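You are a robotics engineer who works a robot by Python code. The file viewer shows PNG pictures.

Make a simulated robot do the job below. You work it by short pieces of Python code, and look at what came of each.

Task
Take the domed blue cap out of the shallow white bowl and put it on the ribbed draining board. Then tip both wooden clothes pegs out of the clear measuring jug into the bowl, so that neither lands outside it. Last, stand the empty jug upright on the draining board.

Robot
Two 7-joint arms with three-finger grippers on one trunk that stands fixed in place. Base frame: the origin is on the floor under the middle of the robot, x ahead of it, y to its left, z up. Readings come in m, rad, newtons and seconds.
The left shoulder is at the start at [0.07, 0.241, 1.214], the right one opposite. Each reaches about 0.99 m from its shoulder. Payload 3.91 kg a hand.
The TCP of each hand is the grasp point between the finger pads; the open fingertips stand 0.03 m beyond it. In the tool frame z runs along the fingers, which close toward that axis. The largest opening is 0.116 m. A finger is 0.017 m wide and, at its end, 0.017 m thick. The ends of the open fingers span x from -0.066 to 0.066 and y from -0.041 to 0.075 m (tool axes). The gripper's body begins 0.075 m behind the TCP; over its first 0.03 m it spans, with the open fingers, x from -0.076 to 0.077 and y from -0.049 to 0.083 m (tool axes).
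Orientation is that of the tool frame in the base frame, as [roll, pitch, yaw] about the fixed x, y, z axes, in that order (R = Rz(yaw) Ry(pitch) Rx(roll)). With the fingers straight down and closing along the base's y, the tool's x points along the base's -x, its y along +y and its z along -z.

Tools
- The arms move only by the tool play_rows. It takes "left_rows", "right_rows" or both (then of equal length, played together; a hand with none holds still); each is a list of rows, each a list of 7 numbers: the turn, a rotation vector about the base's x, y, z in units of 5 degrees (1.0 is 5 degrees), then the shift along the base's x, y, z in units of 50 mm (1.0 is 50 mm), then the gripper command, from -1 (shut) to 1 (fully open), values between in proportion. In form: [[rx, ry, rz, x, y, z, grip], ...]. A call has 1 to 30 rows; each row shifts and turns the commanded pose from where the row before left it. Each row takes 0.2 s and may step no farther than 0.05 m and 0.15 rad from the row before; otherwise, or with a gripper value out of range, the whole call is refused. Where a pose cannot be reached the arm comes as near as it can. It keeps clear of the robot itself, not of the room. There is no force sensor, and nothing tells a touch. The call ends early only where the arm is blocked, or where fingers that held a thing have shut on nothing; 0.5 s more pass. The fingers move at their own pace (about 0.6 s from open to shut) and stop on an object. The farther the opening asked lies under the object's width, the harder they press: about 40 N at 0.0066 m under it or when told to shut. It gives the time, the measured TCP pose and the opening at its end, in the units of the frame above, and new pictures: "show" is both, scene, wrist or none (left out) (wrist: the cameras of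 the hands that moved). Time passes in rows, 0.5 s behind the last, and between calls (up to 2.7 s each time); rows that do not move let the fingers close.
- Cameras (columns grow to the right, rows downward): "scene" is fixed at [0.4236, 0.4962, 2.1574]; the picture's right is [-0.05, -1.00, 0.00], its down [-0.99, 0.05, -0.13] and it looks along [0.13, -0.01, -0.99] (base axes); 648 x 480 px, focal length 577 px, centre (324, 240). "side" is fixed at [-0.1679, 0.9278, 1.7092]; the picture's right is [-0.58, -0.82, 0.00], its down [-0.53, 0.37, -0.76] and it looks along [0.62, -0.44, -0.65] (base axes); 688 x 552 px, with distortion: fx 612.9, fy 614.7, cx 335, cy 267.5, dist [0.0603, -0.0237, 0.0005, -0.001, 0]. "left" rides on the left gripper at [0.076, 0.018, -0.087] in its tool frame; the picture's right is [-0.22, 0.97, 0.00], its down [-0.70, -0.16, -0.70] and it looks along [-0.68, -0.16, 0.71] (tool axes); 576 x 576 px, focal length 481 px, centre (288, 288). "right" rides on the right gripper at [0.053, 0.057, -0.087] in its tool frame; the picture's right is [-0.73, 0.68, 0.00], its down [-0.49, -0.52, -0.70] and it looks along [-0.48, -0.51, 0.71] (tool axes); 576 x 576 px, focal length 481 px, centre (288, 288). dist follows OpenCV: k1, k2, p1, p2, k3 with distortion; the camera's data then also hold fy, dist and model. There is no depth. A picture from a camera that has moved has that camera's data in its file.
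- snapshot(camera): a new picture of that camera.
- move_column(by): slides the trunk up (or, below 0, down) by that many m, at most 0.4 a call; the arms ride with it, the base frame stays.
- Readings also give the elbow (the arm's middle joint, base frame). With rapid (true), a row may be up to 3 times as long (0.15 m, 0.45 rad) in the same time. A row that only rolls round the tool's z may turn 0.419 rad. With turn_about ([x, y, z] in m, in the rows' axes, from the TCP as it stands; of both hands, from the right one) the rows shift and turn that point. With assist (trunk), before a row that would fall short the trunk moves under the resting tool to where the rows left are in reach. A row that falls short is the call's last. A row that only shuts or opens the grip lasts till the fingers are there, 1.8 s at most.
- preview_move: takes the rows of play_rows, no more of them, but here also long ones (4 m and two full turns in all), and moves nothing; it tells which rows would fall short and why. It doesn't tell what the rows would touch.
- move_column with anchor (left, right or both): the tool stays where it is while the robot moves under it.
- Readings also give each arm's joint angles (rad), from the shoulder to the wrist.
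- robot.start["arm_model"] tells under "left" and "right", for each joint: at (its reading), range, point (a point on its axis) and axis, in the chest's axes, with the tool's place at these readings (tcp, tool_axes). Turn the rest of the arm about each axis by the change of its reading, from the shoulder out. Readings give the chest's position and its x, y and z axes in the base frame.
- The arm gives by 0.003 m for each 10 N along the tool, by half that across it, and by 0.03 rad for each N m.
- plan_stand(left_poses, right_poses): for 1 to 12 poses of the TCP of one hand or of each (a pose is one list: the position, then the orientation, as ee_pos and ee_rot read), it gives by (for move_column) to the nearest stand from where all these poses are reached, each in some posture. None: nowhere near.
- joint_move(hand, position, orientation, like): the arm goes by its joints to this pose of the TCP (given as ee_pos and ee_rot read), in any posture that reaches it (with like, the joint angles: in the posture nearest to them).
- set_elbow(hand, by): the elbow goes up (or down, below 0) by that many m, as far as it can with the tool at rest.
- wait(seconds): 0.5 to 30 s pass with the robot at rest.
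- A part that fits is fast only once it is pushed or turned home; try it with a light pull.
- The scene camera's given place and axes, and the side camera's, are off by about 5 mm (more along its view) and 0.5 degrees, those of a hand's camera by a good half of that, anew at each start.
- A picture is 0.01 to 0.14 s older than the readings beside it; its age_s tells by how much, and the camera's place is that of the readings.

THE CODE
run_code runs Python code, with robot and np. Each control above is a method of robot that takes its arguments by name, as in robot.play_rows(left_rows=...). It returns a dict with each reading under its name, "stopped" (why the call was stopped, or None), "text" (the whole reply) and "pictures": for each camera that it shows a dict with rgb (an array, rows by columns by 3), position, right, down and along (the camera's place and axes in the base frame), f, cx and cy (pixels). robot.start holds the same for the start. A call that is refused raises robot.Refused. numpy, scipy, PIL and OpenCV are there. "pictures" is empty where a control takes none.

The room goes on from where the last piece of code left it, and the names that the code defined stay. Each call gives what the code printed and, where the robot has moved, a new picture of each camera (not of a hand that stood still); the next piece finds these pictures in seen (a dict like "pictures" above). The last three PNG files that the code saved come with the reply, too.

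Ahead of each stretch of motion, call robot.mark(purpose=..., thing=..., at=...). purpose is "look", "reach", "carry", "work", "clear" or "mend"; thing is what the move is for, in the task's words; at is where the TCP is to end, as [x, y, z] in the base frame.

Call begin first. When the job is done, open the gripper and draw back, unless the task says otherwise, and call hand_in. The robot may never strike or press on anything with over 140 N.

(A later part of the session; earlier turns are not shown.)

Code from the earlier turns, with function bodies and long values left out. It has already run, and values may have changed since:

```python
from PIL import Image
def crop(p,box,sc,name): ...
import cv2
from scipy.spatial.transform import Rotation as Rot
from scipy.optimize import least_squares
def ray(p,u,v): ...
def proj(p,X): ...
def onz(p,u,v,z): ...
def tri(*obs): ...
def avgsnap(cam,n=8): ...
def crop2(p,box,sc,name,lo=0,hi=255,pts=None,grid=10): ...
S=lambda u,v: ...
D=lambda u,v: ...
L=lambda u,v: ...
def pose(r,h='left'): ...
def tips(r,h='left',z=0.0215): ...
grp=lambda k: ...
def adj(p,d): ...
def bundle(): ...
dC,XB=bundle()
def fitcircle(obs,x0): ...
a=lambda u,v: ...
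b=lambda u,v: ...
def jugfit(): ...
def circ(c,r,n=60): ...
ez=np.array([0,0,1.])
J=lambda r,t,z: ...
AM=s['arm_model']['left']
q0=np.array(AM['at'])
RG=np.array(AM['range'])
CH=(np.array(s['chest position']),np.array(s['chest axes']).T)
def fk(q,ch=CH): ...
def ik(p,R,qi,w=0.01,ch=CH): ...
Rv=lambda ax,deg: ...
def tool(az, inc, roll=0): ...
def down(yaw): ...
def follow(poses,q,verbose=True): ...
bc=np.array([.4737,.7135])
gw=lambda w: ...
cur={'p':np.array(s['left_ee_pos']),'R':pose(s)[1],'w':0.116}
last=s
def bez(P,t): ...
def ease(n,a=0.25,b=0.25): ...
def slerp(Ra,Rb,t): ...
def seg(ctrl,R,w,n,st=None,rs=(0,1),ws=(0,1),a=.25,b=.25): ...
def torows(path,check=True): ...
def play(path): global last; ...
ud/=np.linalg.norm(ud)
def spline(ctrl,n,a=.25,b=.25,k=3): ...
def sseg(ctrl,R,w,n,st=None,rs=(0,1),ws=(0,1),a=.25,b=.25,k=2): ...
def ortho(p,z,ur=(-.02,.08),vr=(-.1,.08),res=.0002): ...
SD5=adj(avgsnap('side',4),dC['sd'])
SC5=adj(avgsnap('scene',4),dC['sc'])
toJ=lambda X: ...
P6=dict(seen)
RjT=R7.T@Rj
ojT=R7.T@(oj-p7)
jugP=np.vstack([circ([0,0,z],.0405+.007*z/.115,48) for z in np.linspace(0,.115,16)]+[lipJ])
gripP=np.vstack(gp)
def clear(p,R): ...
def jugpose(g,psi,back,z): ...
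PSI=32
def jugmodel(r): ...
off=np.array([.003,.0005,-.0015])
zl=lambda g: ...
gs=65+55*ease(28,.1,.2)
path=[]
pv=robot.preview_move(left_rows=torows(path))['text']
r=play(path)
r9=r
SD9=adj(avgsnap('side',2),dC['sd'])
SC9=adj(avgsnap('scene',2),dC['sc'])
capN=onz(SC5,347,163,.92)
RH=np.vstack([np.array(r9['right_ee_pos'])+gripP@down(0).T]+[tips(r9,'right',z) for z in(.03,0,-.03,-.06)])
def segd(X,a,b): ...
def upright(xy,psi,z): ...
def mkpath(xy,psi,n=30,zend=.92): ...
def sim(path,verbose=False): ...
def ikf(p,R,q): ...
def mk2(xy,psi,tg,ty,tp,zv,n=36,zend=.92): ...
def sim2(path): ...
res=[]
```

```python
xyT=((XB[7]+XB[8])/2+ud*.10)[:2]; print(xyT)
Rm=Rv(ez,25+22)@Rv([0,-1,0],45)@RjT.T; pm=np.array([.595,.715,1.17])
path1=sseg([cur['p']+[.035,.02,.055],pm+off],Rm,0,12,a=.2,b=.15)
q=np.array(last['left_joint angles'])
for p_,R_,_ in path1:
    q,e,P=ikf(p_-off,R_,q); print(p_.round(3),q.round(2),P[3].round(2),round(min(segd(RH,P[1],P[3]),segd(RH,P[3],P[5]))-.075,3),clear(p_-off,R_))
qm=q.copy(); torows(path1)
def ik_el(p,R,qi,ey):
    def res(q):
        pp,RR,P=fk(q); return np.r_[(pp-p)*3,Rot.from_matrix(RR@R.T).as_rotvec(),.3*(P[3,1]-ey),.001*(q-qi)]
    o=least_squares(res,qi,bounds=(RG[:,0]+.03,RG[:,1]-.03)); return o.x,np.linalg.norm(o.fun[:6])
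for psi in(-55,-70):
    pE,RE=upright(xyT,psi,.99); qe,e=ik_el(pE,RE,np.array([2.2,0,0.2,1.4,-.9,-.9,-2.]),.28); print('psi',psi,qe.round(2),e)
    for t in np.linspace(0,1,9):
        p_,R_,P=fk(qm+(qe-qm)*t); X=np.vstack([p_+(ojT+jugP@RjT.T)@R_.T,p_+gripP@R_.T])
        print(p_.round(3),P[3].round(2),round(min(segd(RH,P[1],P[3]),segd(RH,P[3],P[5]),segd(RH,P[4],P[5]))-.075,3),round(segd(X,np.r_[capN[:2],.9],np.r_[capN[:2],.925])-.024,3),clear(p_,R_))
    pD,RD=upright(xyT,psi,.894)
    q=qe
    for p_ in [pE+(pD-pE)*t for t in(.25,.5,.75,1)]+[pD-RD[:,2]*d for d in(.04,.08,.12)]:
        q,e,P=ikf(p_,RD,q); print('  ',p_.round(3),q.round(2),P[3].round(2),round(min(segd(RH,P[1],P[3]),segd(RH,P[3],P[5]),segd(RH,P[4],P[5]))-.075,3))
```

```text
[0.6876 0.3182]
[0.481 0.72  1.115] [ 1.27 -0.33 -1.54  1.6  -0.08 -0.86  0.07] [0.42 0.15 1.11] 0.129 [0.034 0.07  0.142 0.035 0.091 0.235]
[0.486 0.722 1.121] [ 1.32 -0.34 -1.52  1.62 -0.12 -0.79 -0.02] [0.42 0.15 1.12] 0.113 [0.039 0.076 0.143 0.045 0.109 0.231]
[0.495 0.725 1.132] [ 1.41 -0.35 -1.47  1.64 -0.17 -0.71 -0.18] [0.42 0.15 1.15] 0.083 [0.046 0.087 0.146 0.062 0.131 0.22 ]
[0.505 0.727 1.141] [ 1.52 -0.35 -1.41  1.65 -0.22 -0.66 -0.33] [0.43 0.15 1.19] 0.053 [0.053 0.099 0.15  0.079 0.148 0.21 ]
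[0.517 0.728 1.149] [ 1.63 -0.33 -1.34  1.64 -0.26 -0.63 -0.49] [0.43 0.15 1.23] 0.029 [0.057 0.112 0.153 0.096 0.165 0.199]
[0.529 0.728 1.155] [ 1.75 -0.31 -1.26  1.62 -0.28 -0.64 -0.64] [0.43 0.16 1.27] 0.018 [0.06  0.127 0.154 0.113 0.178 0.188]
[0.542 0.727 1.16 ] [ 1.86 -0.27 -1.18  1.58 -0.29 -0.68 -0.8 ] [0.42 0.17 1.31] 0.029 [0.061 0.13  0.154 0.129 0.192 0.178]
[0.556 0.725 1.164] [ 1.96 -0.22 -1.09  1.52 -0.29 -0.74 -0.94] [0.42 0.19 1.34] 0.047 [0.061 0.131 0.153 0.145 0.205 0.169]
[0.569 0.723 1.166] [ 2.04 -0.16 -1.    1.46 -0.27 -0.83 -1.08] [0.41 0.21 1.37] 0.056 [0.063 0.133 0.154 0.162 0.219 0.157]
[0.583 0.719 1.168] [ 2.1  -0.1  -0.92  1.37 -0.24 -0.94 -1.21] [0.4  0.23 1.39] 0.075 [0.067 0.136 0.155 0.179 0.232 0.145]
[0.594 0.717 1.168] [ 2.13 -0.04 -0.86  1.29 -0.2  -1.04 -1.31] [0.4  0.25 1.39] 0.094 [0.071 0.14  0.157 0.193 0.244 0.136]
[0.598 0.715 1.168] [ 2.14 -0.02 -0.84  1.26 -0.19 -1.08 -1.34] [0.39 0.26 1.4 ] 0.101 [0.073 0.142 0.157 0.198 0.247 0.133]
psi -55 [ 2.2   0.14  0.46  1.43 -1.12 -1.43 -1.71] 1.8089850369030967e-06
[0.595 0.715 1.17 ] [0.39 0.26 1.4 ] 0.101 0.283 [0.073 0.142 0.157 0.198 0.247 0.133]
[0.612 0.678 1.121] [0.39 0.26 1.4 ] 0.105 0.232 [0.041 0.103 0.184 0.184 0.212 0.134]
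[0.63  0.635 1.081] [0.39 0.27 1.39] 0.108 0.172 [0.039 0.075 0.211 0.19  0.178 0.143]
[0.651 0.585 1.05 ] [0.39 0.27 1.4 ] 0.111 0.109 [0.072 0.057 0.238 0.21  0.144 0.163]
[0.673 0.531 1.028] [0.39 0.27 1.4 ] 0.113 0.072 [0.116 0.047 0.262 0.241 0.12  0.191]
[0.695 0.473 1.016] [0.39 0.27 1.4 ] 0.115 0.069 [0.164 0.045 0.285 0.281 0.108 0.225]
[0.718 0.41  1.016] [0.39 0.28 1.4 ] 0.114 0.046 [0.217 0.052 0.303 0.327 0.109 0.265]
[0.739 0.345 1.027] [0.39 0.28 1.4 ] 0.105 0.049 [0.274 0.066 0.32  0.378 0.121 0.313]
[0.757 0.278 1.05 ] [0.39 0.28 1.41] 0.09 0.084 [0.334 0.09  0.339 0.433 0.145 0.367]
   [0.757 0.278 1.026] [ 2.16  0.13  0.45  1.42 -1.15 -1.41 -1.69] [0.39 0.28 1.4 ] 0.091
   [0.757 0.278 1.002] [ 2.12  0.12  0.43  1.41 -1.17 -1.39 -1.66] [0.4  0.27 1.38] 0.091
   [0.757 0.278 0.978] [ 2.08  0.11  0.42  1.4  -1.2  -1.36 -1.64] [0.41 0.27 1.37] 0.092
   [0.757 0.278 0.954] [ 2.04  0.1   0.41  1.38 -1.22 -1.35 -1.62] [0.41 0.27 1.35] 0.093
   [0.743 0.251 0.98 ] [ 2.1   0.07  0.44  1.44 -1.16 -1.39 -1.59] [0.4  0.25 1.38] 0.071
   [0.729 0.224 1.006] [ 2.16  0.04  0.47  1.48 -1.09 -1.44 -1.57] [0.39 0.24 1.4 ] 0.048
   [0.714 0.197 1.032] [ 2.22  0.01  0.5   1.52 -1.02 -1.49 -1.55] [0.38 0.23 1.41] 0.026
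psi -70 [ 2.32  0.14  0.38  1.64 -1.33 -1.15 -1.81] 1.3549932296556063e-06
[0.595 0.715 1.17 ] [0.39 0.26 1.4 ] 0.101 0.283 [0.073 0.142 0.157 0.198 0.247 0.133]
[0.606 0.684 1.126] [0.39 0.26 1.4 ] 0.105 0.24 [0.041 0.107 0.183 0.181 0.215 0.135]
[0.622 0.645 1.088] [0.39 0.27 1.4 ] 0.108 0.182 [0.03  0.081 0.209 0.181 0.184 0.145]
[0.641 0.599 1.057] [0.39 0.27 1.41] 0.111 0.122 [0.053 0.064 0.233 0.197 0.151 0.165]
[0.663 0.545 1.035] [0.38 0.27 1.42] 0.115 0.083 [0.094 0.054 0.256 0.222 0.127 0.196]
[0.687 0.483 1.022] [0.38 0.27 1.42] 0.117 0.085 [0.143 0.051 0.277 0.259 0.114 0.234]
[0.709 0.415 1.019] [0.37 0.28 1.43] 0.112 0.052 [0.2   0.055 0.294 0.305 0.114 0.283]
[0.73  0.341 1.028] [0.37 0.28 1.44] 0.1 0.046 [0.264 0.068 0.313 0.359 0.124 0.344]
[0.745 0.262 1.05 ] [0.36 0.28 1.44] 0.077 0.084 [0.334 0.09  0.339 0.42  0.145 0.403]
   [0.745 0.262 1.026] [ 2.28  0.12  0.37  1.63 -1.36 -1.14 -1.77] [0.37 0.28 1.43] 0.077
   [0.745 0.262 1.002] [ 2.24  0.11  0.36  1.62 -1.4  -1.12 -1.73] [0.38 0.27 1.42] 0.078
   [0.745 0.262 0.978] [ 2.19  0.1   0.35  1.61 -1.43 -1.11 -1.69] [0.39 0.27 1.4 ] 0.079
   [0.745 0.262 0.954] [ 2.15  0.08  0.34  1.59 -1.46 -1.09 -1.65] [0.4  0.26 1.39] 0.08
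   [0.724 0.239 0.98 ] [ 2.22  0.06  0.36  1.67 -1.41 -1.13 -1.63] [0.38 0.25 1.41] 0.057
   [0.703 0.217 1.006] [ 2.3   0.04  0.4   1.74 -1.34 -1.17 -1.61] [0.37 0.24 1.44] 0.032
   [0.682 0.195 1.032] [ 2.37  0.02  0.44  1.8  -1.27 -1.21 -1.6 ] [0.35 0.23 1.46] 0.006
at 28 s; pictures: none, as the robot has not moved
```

```python
def stage1(n=19):
    p0=cur['p']-off
    X,T_=spline([p0,p0+[.05,.06,.035],[.61,.79,1.165],[.685,.63,1.15]],n,.15,.12,2)
    tt=(np.arange(n)+1)/n
    def prog(t0,t1,a=.15,b=.15):
        e=np.r_[0,ease(200,a,b)]; return np.interp(tt,np.linspace(t0,t1,201),e)
    g=120*(1-prog(0,1)); ps=PSI+(-5-PSI)*prog(.4,1)
    return [(x+off,Rv(ez,25+s_)@Rv([0,-1,0],g_)@RjT.T,0) for x,g_,s_ in zip(X,g,ps)]
path1=stage1(); torows(path1)
q=np.array(last['left_joint angles'])
for p_,R_,_ in path1:
    q,e,P=ikf(p_-off,R_,q); print(p_.round(3),q.round(2),P[3].round(2),round(min(segd(RH,P[1],P[3]),segd(RH,P[3],P[5]))-.075,3),clear(p_-off,R_))
qm=q.copy()
def jm_check(qm,psi,zb,ey):
    pE,RE=upright(xyT,psi,zb); qe,e=ik_el(pE,RE,np.array([2.2,0,0.2,1.4,-.9,-.9,-2.]),ey); print('psi',psi,qe.round(2),e)
    for t in np.linspace(0,1,9):
        p_,R_,P=fk(qm+(qe-qm)*t); X=np.vstack([p_+(ojT+jugP@RjT.T)@R_.T,p_+gripP@R_.T])
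        print(p_.round(3),P[3].round(2),round(min(segd(RH,P[1],P[3]),segd(RH,P[3],P[5]),segd(RH,P[4],P[5]))-.075,3),round(segd(X,np.r_[capN[:2],.9],np.r_[capN[:2],.925])-.024,3),clear(p_,R_),'tilt %.0f'%np.degrees(np.arccos(min(1,(R_@RjT)[2,2]))))
    pD,RD=upright(xyT,psi,.894)
    q=qe
    for p_ in [pE+(pD-pE)*t for t in(.5,1)]+[pD-RD[:,2]*d for d in(.04,.08,.12)]:
        q,e,P=ikf(p_,RD,q); print('  ',p_.round(3),q.round(2),P[3].round(2),round(min(segd(RH,P[1],P[3]),segd(RH,P[3],P[5]),segd(RH,P[4],P[5]))-.075,3))
    return pE,RE,qe
for psi in(-40,-55): jm_check(qm,psi,1.02,.30)
```

```text
[0.481 0.721 1.114] [ 1.27 -0.32 -1.54  1.59 -0.07 -0.87  0.07] [0.42 0.16 1.11] 0.131 [0.032 0.069 0.14  0.034 0.09  0.233]
[0.488 0.728 1.118] [ 1.32 -0.31 -1.52  1.58 -0.1  -0.83 -0.  ] [0.42 0.16 1.12] 0.119 [0.033 0.072 0.135 0.041 0.104 0.224]
[0.498 0.74  1.125] [ 1.4  -0.29 -1.47  1.56 -0.13 -0.78 -0.14] [0.43 0.17 1.15] 0.099 [0.035 0.079 0.129 0.053 0.123 0.205]
[0.512 0.753 1.132] [ 1.5  -0.25 -1.41  1.53 -0.16 -0.75 -0.29] [0.44 0.18 1.18] 0.08 [0.039 0.089 0.123 0.069 0.139 0.183]
[0.526 0.764 1.14 ] [ 1.61 -0.21 -1.34  1.47 -0.19 -0.75 -0.45] [0.44 0.2  1.22] 0.072 [0.045 0.101 0.116 0.085 0.156 0.161]
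[0.541 0.774 1.147] [ 1.71 -0.15 -1.26  1.4  -0.19 -0.79 -0.6 ] [0.44 0.22 1.26] 0.078 [0.053 0.115 0.108 0.101 0.17  0.139]
[0.558 0.782 1.152] [ 1.8  -0.08 -1.18  1.31 -0.18 -0.86 -0.75] [0.43 0.24 1.29] 0.098 [0.061 0.123 0.099 0.118 0.183 0.118]
[0.577 0.785 1.156] [ 1.87 -0.01 -1.1   1.2  -0.16 -0.96 -0.89] [0.43 0.27 1.31] 0.123 [0.069 0.124 0.092 0.136 0.196 0.099]
[0.595 0.777 1.158] [ 1.93  0.02 -1.03  1.13 -0.15 -1.03 -1.03] [0.42 0.28 1.33] 0.134 [0.073 0.124 0.093 0.153 0.208 0.092]
[0.609 0.763 1.158] [ 1.99  0.04 -0.96  1.12 -0.15 -1.05 -1.17] [0.42 0.28 1.35] 0.131 [0.073 0.126 0.102 0.167 0.219 0.092]
[0.622 0.748 1.158] [ 2.04  0.05 -0.88  1.1  -0.15 -1.08 -1.31] [0.41 0.29 1.36] 0.131 [0.072 0.128 0.113 0.182 0.23  0.095]
[0.633 0.732 1.157] [ 2.08  0.07 -0.81  1.08 -0.14 -1.13 -1.44] [0.4  0.29 1.37] 0.134 [0.074 0.133 0.125 0.197 0.242 0.093]
[0.644 0.715 1.156] [ 2.11  0.09 -0.75  1.05 -0.13 -1.2  -1.56] [0.4  0.3  1.38] 0.139 [0.08  0.14  0.139 0.213 0.253 0.086]
[0.654 0.698 1.154] [ 2.12  0.11 -0.68  1.01 -0.11 -1.28 -1.68] [0.4  0.3  1.38] 0.144 [0.088 0.148 0.153 0.228 0.26  0.081]
[0.663 0.681 1.153] [ 2.12  0.13 -0.63  0.96 -0.09 -1.37 -1.78] [0.4  0.31 1.38] 0.149 [0.099 0.158 0.167 0.244 0.26  0.078]
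[0.672 0.664 1.152] [ 2.11  0.14 -0.57  0.9  -0.07 -1.47 -1.88] [0.4  0.31 1.38] 0.153 [0.111 0.169 0.18  0.259 0.254 0.078]
[0.681 0.646 1.15 ] [ 2.09  0.14 -0.53  0.85 -0.05 -1.55 -1.96] [0.4  0.31 1.37] 0.154 [0.123 0.18  0.192 0.274 0.249 0.081]
[0.686 0.634 1.149] [ 2.09  0.14 -0.5   0.84 -0.05 -1.58 -2.03] [0.4  0.31 1.37] 0.151 [0.131 0.187 0.194 0.282 0.246 0.086]
[0.688 0.63  1.148] [ 2.09  0.13 -0.49  0.84 -0.05 -1.59 -2.05] [0.4  0.31 1.37] 0.15 [0.133 0.19  0.194 0.284 0.245 0.088]
psi -40 [ 2.07  0.21  0.65  1.19 -0.97 -1.84 -1.56] 4.584962263323841e-06
[0.685 0.63  1.15 ] [0.4  0.31 1.37] 0.15 0.217 [0.133 0.19  0.194 0.284 0.245 0.088] tilt 0
[0.69  0.6   1.119] [0.4  0.31 1.37] 0.15 0.175 [0.123 0.161 0.208 0.279 0.212 0.105] tilt 3
[0.696 0.566 1.094] [0.4  0.3  1.36] 0.149 0.14 [0.128 0.138 0.223 0.284 0.186 0.125] tilt 6
[0.705 0.528 1.075] [0.4  0.3  1.36] 0.149 0.118 [0.145 0.12  0.239 0.298 0.165 0.15 ] tilt 8
[0.716 0.487 1.061] [0.41 0.3  1.36] 0.148 0.094 [0.173 0.108 0.257 0.318 0.152 0.177] tilt 8
[0.728 0.443 1.055] [0.41 0.3  1.36] 0.146 0.075 [0.207 0.101 0.275 0.346 0.146 0.208] tilt 8
[0.74  0.397 1.055] [0.41 0.3  1.36] 0.141 0.069 [0.247 0.1   0.295 0.379 0.147 0.243] tilt 7
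[0.753 0.348 1.064] [0.4  0.3  1.37] 0.131 0.078 [0.29  0.106 0.316 0.415 0.157 0.28 ] tilt 4
[0.765 0.298 1.08 ] [0.4  0.3  1.37] 0.117 0.104 [0.337 0.12  0.339 0.455 0.175 0.32 ] tilt 0
   [0.765 0.298 1.017] [ 1.98  0.2   0.63  1.18 -1.04 -1.76 -1.52] [0.42 0.3  1.34] 0.119
   [0.765 0.298 0.954] [ 1.87  0.18  0.61  1.14 -1.1  -1.7  -1.5 ] [0.43 0.29 1.3 ] 0.124
   [0.758 0.268 0.98 ] [ 1.92  0.14  0.63  1.17 -1.03 -1.76 -1.46] [0.43 0.27 1.32] 0.102
   [0.752 0.238 1.006] [ 1.96  0.1   0.64  1.18 -0.96 -1.82 -1.43] [0.42 0.26 1.33] 0.081
   [0.745 0.208 1.032] [ 2.    0.06  0.66  1.18 -0.89 -1.87 -1.41] [0.42 0.24 1.35] 0.06
psi -55 [ 2.22  0.2   0.54  1.43 -1.12 -1.53 -1.72] 2.228027000606511e-06
[0.685 0.63  1.15 ] [0.4  0.31 1.37] 0.15 0.217 [0.133 0.19  0.194 0.284 0.245 0.088] tilt 0
[0.686 0.606 1.122] [0.4  0.31 1.37] 0.149 0.179 [0.121 0.164 0.205 0.275 0.215 0.104] tilt 3
[0.691 0.577 1.099] [0.4  0.3  1.38] 0.148 0.145 [0.119 0.142 0.218 0.275 0.19  0.124] tilt 5
[0.7   0.541 1.08 ] [0.4  0.3  1.38] 0.147 0.122 [0.131 0.125 0.232 0.285 0.171 0.15 ] tilt 7
[0.711 0.5   1.066] [0.39 0.3  1.39] 0.145 0.107 [0.156 0.112 0.248 0.303 0.157 0.181] tilt 8
[0.723 0.452 1.059] [0.39 0.3  1.39] 0.142 0.082 [0.19  0.104 0.266 0.329 0.15  0.217] tilt 8
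[0.736 0.4   1.058] [0.39 0.3  1.4 ] 0.133 0.069 [0.232 0.102 0.286 0.362 0.151 0.261] tilt 6
[0.748 0.341 1.065] [0.38 0.3  1.41] 0.117 0.076 [0.282 0.107 0.311 0.401 0.159 0.31 ] tilt 4
[0.757 0.278 1.08 ] [0.38 0.3  1.41] 0.095 0.104 [0.337 0.12  0.339 0.445 0.175 0.367] tilt 0
   [0.757 0.278 1.017] [ 2.12  0.18  0.51  1.42 -1.2  -1.47 -1.65] [0.4  0.29 1.38] 0.1
   [0.757 0.278 0.954] [ 2.01  0.15  0.48  1.38 -1.26 -1.41 -1.6 ] [0.42 0.28 1.35] 0.105
   [0.743 0.251 0.98 ] [ 2.07  0.13  0.51  1.44 -1.2  -1.46 -1.56] [0.41 0.27 1.37] 0.082
   [0.729 0.224 1.006] [ 2.13  0.1   0.53  1.48 -1.13 -1.51 -1.54] [0.4  0.26 1.39] 0.058
   [0.714 0.197 1.032] [ 2.19  0.06  0.56  1.52 -1.06 -1.56 -1.52] [0.39 0.25 1.41] 0.035
at 28 s; pictures: none, as the robot has not moved
```

```python
PSE=-45
pE,RE=upright(xyT,PSE,1.02); qe,e=ik_el(pE,RE,np.array([2.2,0,0.2,1.4,-.9,-.9,-2.]),.30); print(qe,e)
pv=robot.preview_move(left_rows=torows(path1))['text']; print(pv); assert 'every row is in reach' in pv
robot.mark(purpose='carry',thing='clear measuring jug',at=[*map(float,upright(xyT,PSE,.895)[0])])
r=play(path1)
if r['stopped'] is None and np.abs(np.array(r['left_joint angles'])-qm).max()<.25 and r['left_grip_width']>.015:
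    r=robot.joint_move(hand='left',position=[*map(float,pE)],orientation=[*map(float,Rot.from_matrix(RE).as_euler('xyz'))],like=[*map(float,qe)]); last=r
    cur.update(p=pE,R=RE); print(r['text'])
```

```text
[ 2.1213  0.2095  0.6072  1.2751 -1.0207 -1.7308 -1.6185] 3.5847182880568236e-06
every row is in reach
stopped None t 33.4 pos [0.6859 0.6288 1.1522] err [-0.0021 -0.0017  0.0037] roterr [-0.04  0.01 -0.03] grip 0.0172
q [2.108, 0.124, -0.499, 0.869, -0.059, -1.574, -2.047] elbow [0.3956, 0.3041, 1.3773] chest [0.0051, 0.0012, 1.2146]
time: 37.6
left_ee_pos: [0.7626, 0.2908, 1.08]
left_ee_rot: [-2.33, -0.354, 0.007]
left_grip_width: 0.0172
left_joint angles: [2.164, 0.178, 0.543, 1.297, -0.979, -1.677, -1.634]
left_elbow: [0.3886, 0.2915, 1.3975]
right_ee_pos: [0.4335, 0.0004, 1.3224]
right_ee_rot: [-3.141, -0.003, -3.141]
right_grip_width: 0.116
right_joint angles: [2.564, 0.398, 1.293, 1.716, 1.826, 1.981, -2.588]
right_elbow: [0.2678, -0.3555, 1.503]
trunk travel left (down, up): [-0.751, 0.089]
chest position: [0.0055, -0.0004, 1.2137]
chest axes: [[1.0, 0.0, -0.0046], [0.0, 1.0, -0.0003], [0.0046, 0.0003, 1.0]]
at 38 s; pictures: scene, left, side
```

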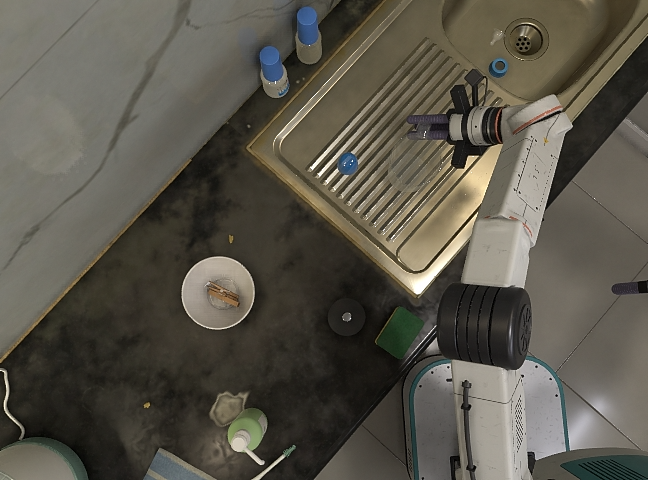

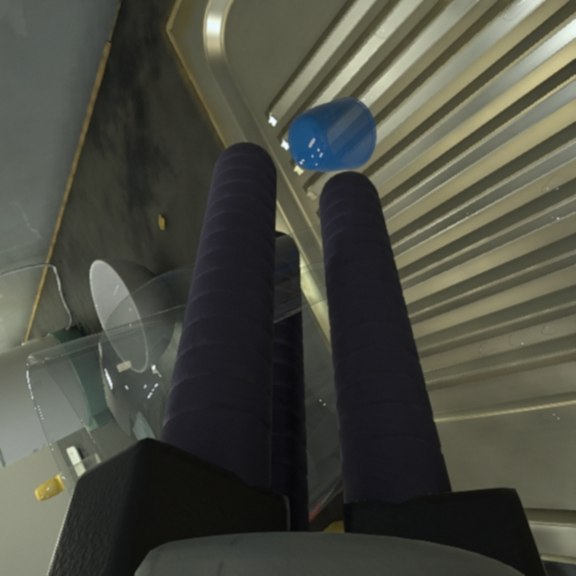

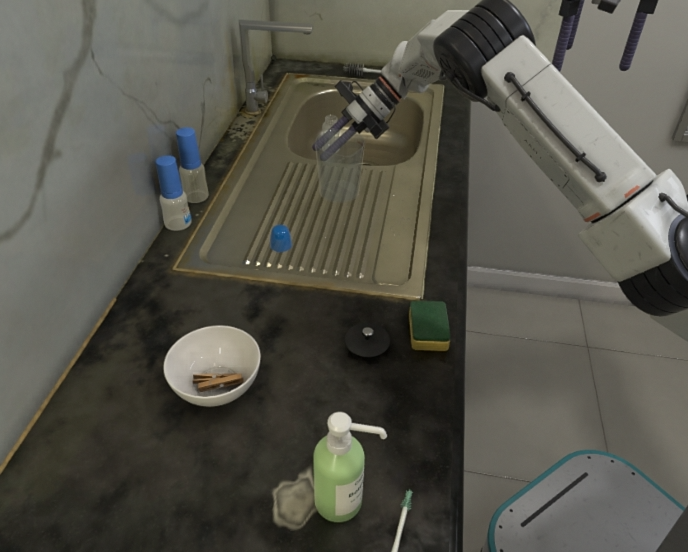

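```python
r10=last; p_,R_=pose(r10); print(p_-pE,np.degrees(Rot.from_matrix(R_@RE.T).as_rotvec()))
pD,RD=upright(xyT,PSE,.8935)
path=seg([pD],RD,0,11,a=.2,b=.65)
r=play(path); r11=r
print('fk step',fk(np.array(r11['left_joint angles']))[0]-fk(np.array(r10['left_joint angles']))[0],pD-pE)
SD11=adj(avgsnap('side',2),dC['sd']); SC11=adj(avgsnap('scene',2),dC['sc'])
M=np.vstack([jugmodel(r),tips(r)])
crop2(SD11,(260,140,410,275),7,'b.png',30,170,proj(SD11,M))
crop2(SC11,(330,100,470,215),8,'c.png',30,220,proj(SC11,M))
```

```text
[-0.0007 -0.0002 -0.0004] [-0.132   0.0922  0.2201]
stopped None t 40.0 pos [0.7635 0.2917 0.9569] err [0.0002 0.0007 0.003 ] roterr [-0.08  0.61 -0.45] grip 0.0172
q [1.965, 0.141, 0.501, 1.25, -1.105, -1.552, -1.559] elbow [0.4204, 0.2789, 1.3307] chest [0.0045, -0.0007, 1.2138]
fk step [ 0.0009  0.0005 -0.1239] [ 0.      0.     -0.1265]
side noise 0.4196346442815414 None
scene noise 0.4112857938957476 None
at 40 s; pictures: scene, left, side, b.png, c.png
```

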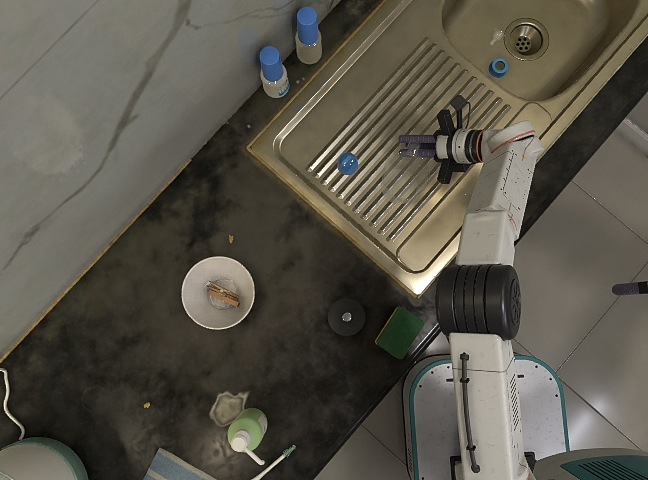

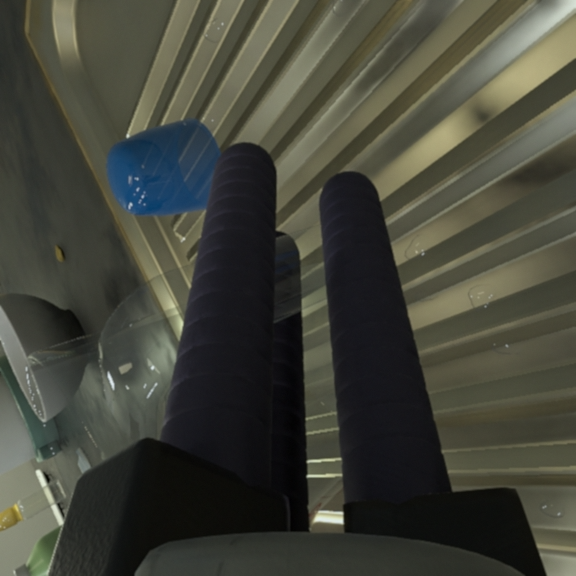

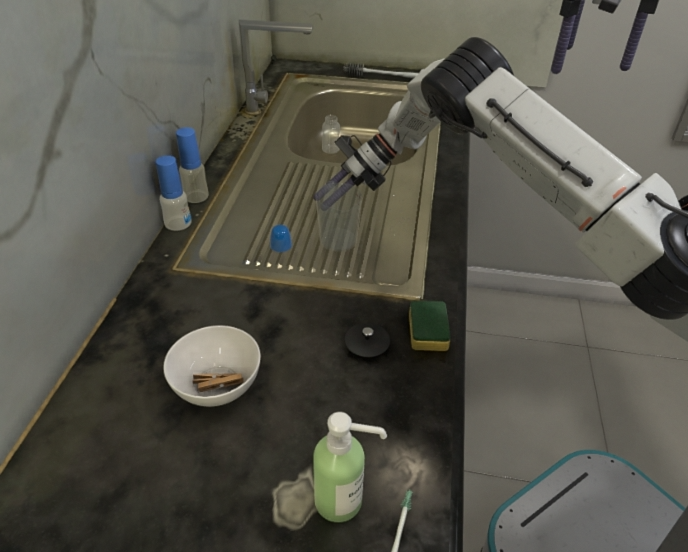

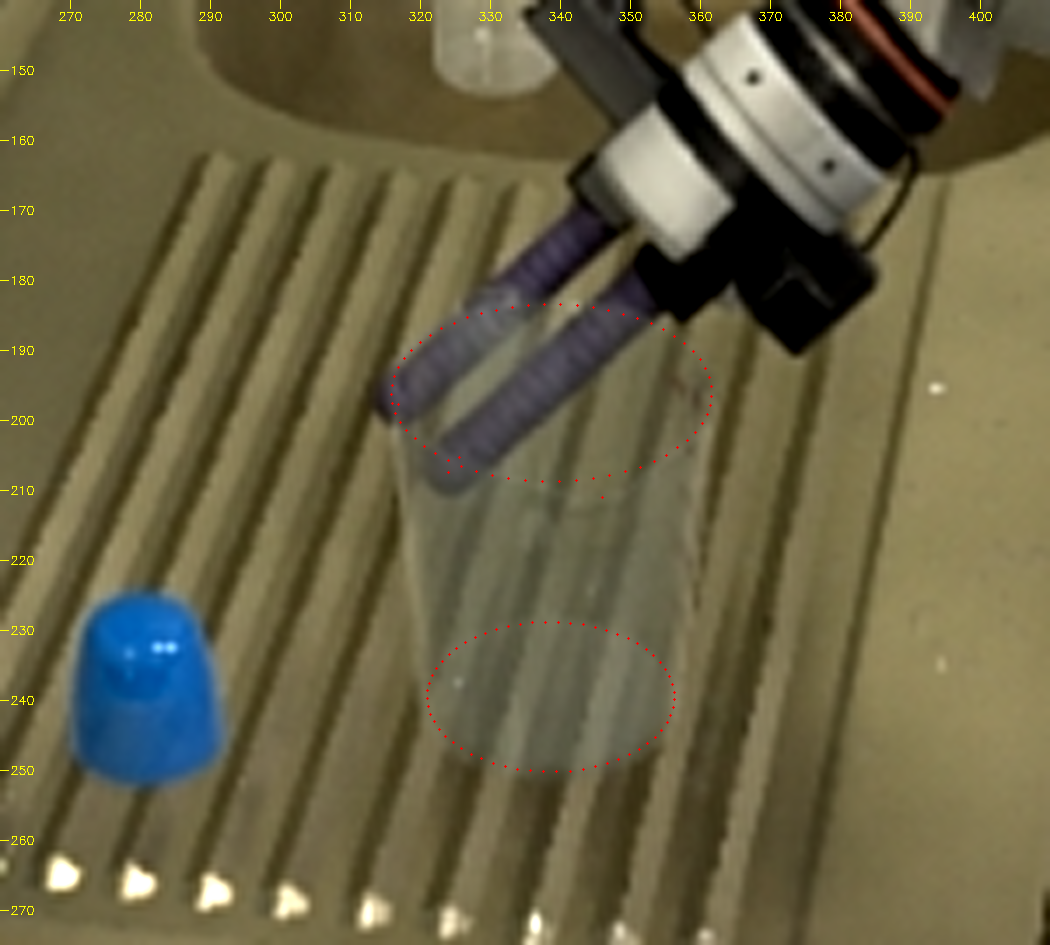

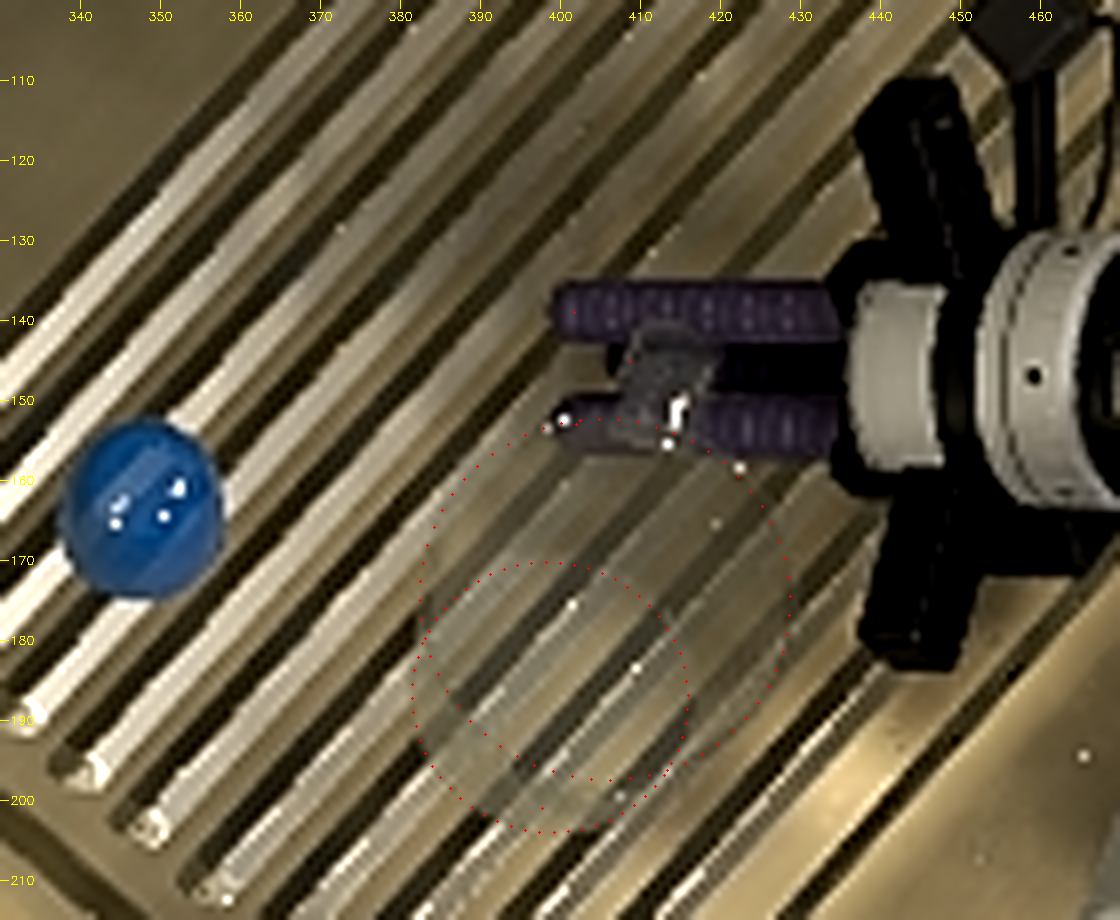

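```python
eo=Rv(ez,25+PSE)[:,0]; tz=RD[:,2]
pEnd=pD-tz*.085+np.array([0,0,.09])+eo*.008
robot.mark(purpose='clear',thing='clear measuring jug',at=[*map(float,pEnd)])
r=play([(cur['p'],cur['R'],.029)]); r12=r
SC12=adj(avgsnap('scene',2),dC['sc']); LF12=adj(avgsnap('left',3),dC['lf'])
crop2(SC12,(375,125,445,210),12,'c.png',30,200)
Image.fromarray(np.hstack([np.asarray(P6['left']['rgb']).astype(np.uint8),LF12['rgb'].astype(np.uint8)])).save('a.png')
```

```text
stopped None t 41.2 pos [0.7632 0.2907 0.9551] err [-0.0001 -0.0003  0.0012] roterr [0.08 0.21 0.07] grip 0.0291
q [1.962, 0.138, 0.496, 1.251, -1.108, -1.546, -1.545] elbow [0.4229, 0.2757, 1.326] chest [0.0049, -0.0005, 1.2136]
scene noise 0.4101953660836763 None
left noise 2.742157735442319 None
at 41 s; pictures: scene, left, side, c.png, a.png
```

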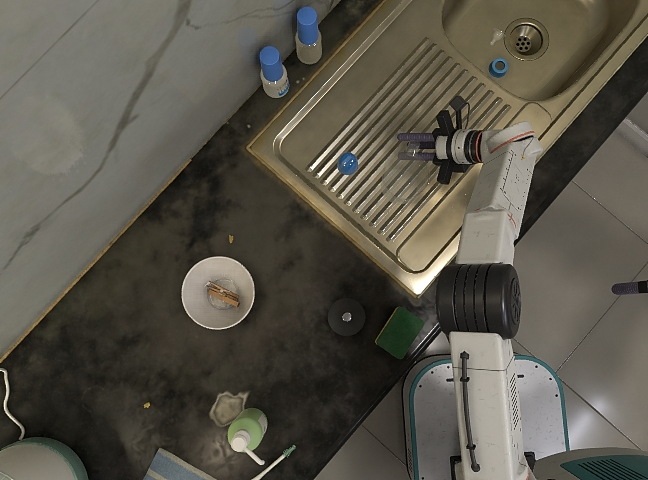

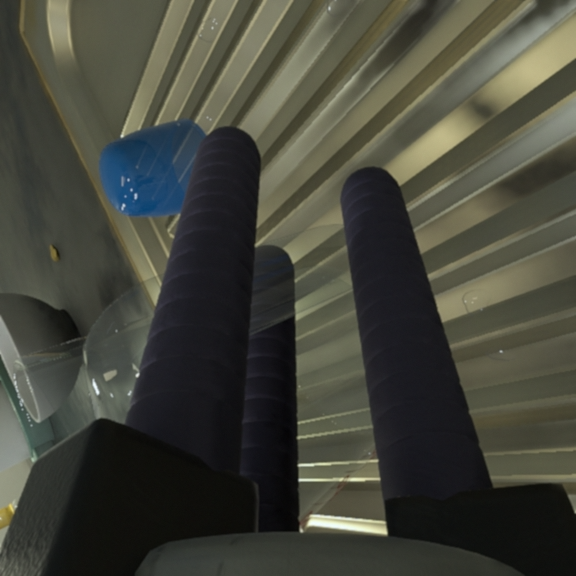

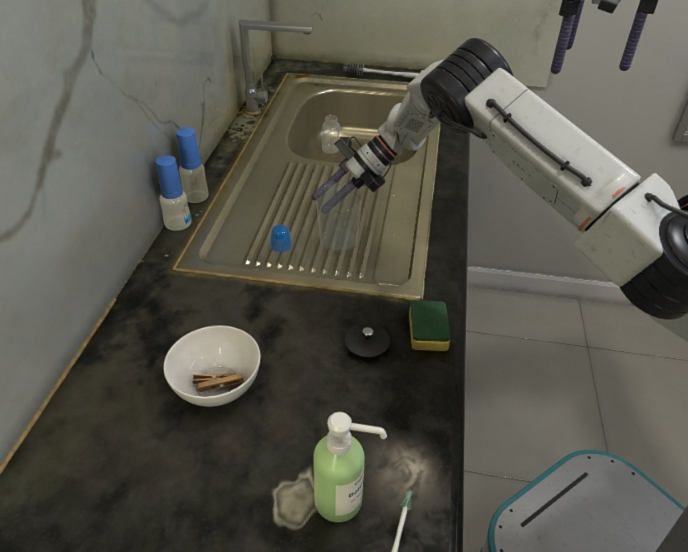

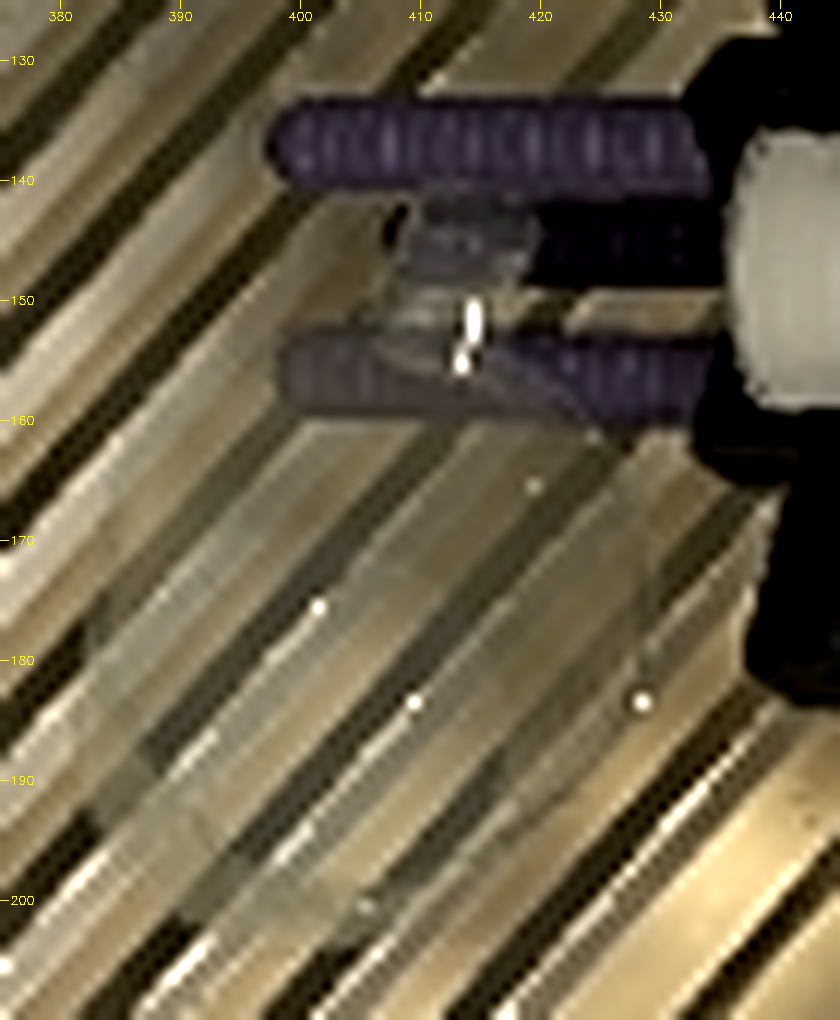

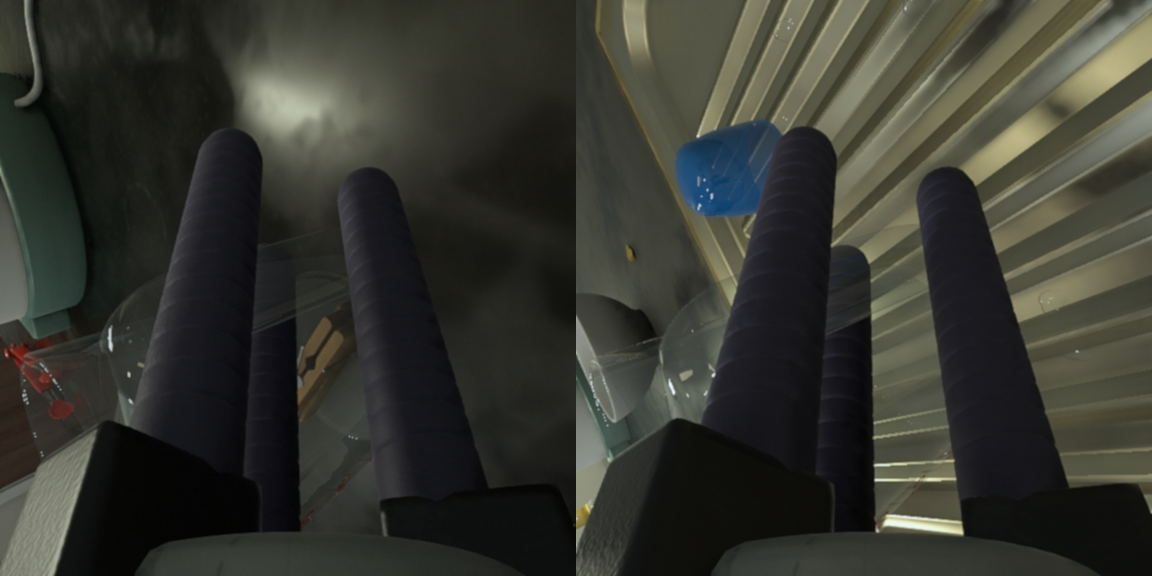

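```python
pEnd=pD-tz*.10+np.array([0,0,.125])+eo*.02
path=sseg([pD-tz*.04+eo*.001,pD-tz*.085+eo*.002,pD-tz*.105+[0,0,.03]+eo*.012,pEnd],RD,.116,13,ws=(.68,1),a=.35,b=.25)
q=np.array(last['left_joint angles']); JW=pD+[0,0,.0015]+(ojT+jugP@RjT.T)@RD.T
for p_,R_,w_ in path:
    q,e,P=ikf(p_,R_,q); rr=w_/2+.0085
    dmin=min(segd(JW,p_+R_@[rr*np.cos(a),rr*np.sin(a),.0215],p_+R_@[rr*np.cos(a),rr*np.sin(a),-.07]) for a in np.radians([90,210,330]))-.0085
    print(p_.round(3),round(w_,3),round(dmin,4),round(min(segd(RH,P[1],P[3]),segd(RH,P[3],P[5]),segd(RH,P[4],P[5]))-.075,3),round(e,4))
    assert dmin>.002
pv=robot.preview_move(left_rows=torows(path))['text']; print(pv); assert 'every row is in reach' in pv
robot.mark(purpose='clear',thing='clear measuring jug',at=[*map(float,pEnd)])
r=play(path)
SDe=adj(avgsnap('side',2),dC['sd']); SCe=adj(avgsnap('scene',2),dC['sc'])
M=np.vstack([circ([*xyT,1.0094],.0467,30),circ([*xyT,.8984],.0381,30),circ([*bc,.9696],.0737,40)])
crop2(SDe,(150,160,410,415),4,'b.png',20,190,proj(SDe,M),grid=50)
crop2(SCe,(170,130,450,340),4,'c.png',20,220,proj(SCe,M),grid=50)
```

```text
[0.763 0.289 0.956] 0.029 0.0048 0.106 0.0
[0.761 0.283 0.961] 0.029 0.005 0.102 0.0
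[0.758 0.273 0.969] 0.029 0.0054 0.095 0.0001
[0.754 0.26  0.981] 0.029 0.0078 0.085 0.0002
[0.749 0.242 0.997] 0.029 0.0148 0.072 0.0
[0.747 0.227 1.016] 0.029 0.0245 0.062 0.0
[0.748 0.217 1.038] 0.029 0.0358 0.056 0.0
[0.75  0.214 1.062] 0.029 0.0516 0.052 0.0
[0.753 0.212 1.086] 0.045 0.0675 0.049 0.0
[0.755 0.211 1.11 ] 0.075 0.0855 0.042 0.0
[0.757 0.211 1.128] 0.098 0.1017 0.037 0.0001
[0.758 0.211 1.14 ] 0.111 0.1121 0.035 0.0
[0.758 0.211 1.143] 0.116 0.1156 0.034 0.0
every row is in reach
stopped None t 44.1 pos [0.7582 0.2108 1.1438] err [-0.0001 -0.0006  0.0005] roterr [-0.24  0.32  0.12] grip 0.116
q [2.217, 0.044, 0.6, 1.199, -0.789, -1.827, -1.625] elbow [0.3821, 0.2383, 1.4169] chest [0.0051, -0.0009, 1.2135]
side noise 0.4202832722446916 None
scene noise 0.410116598079561 None
at 44 s; pictures: scene, left, side, b.png, c.png
```

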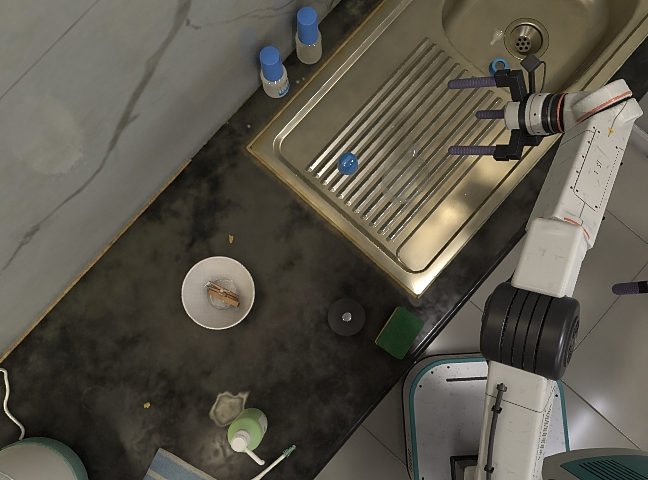

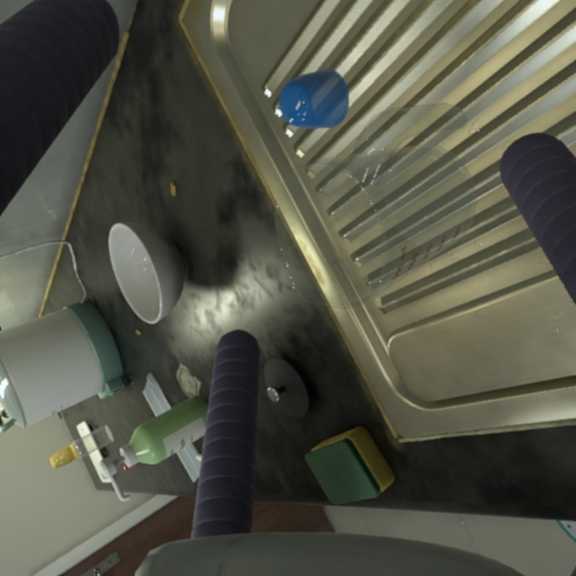

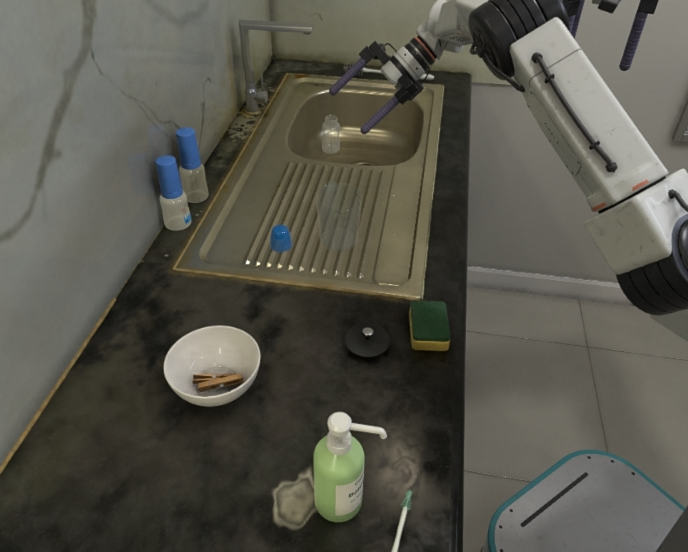

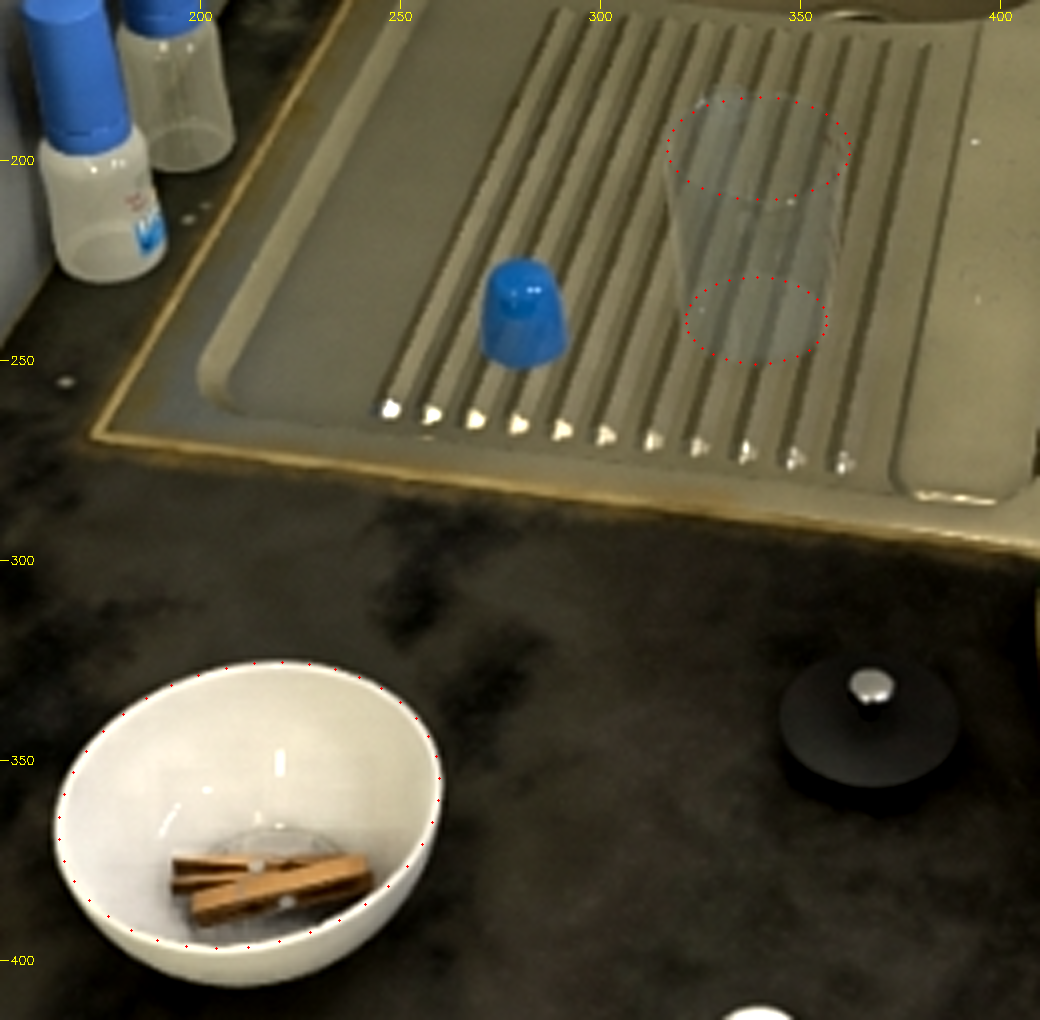

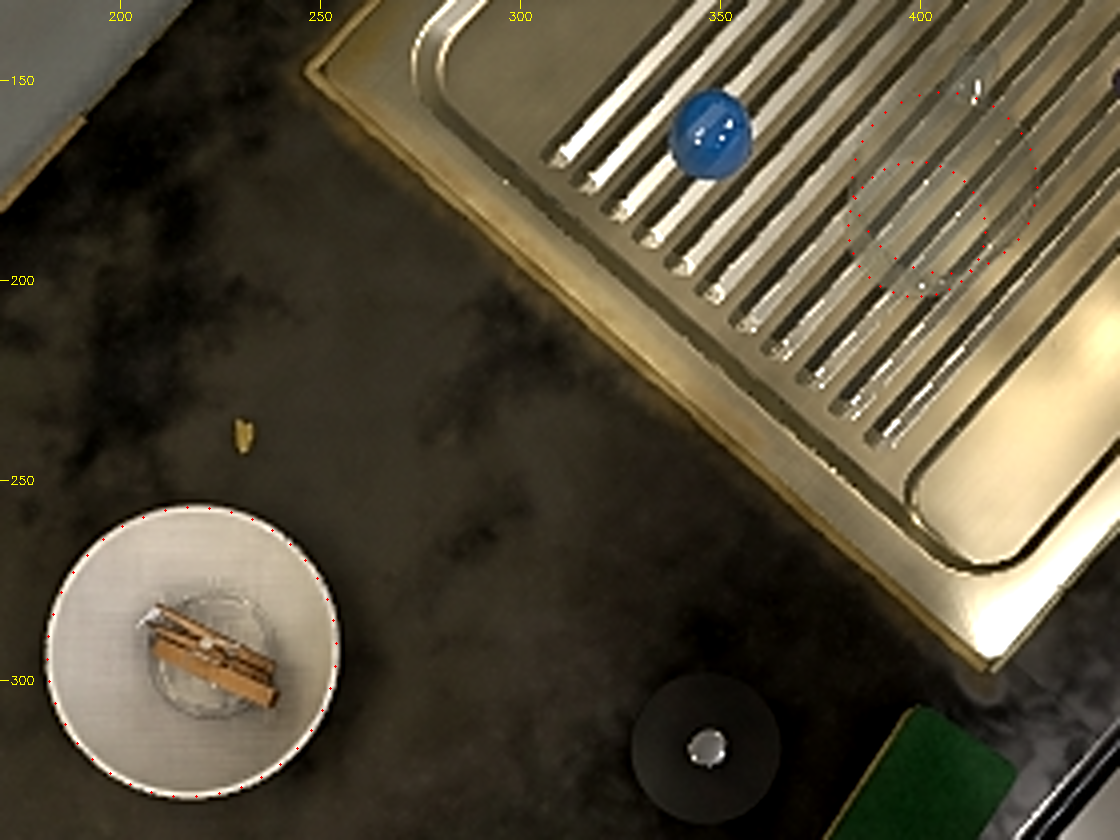

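Request:
hand_in()

```text
Handed in.
```

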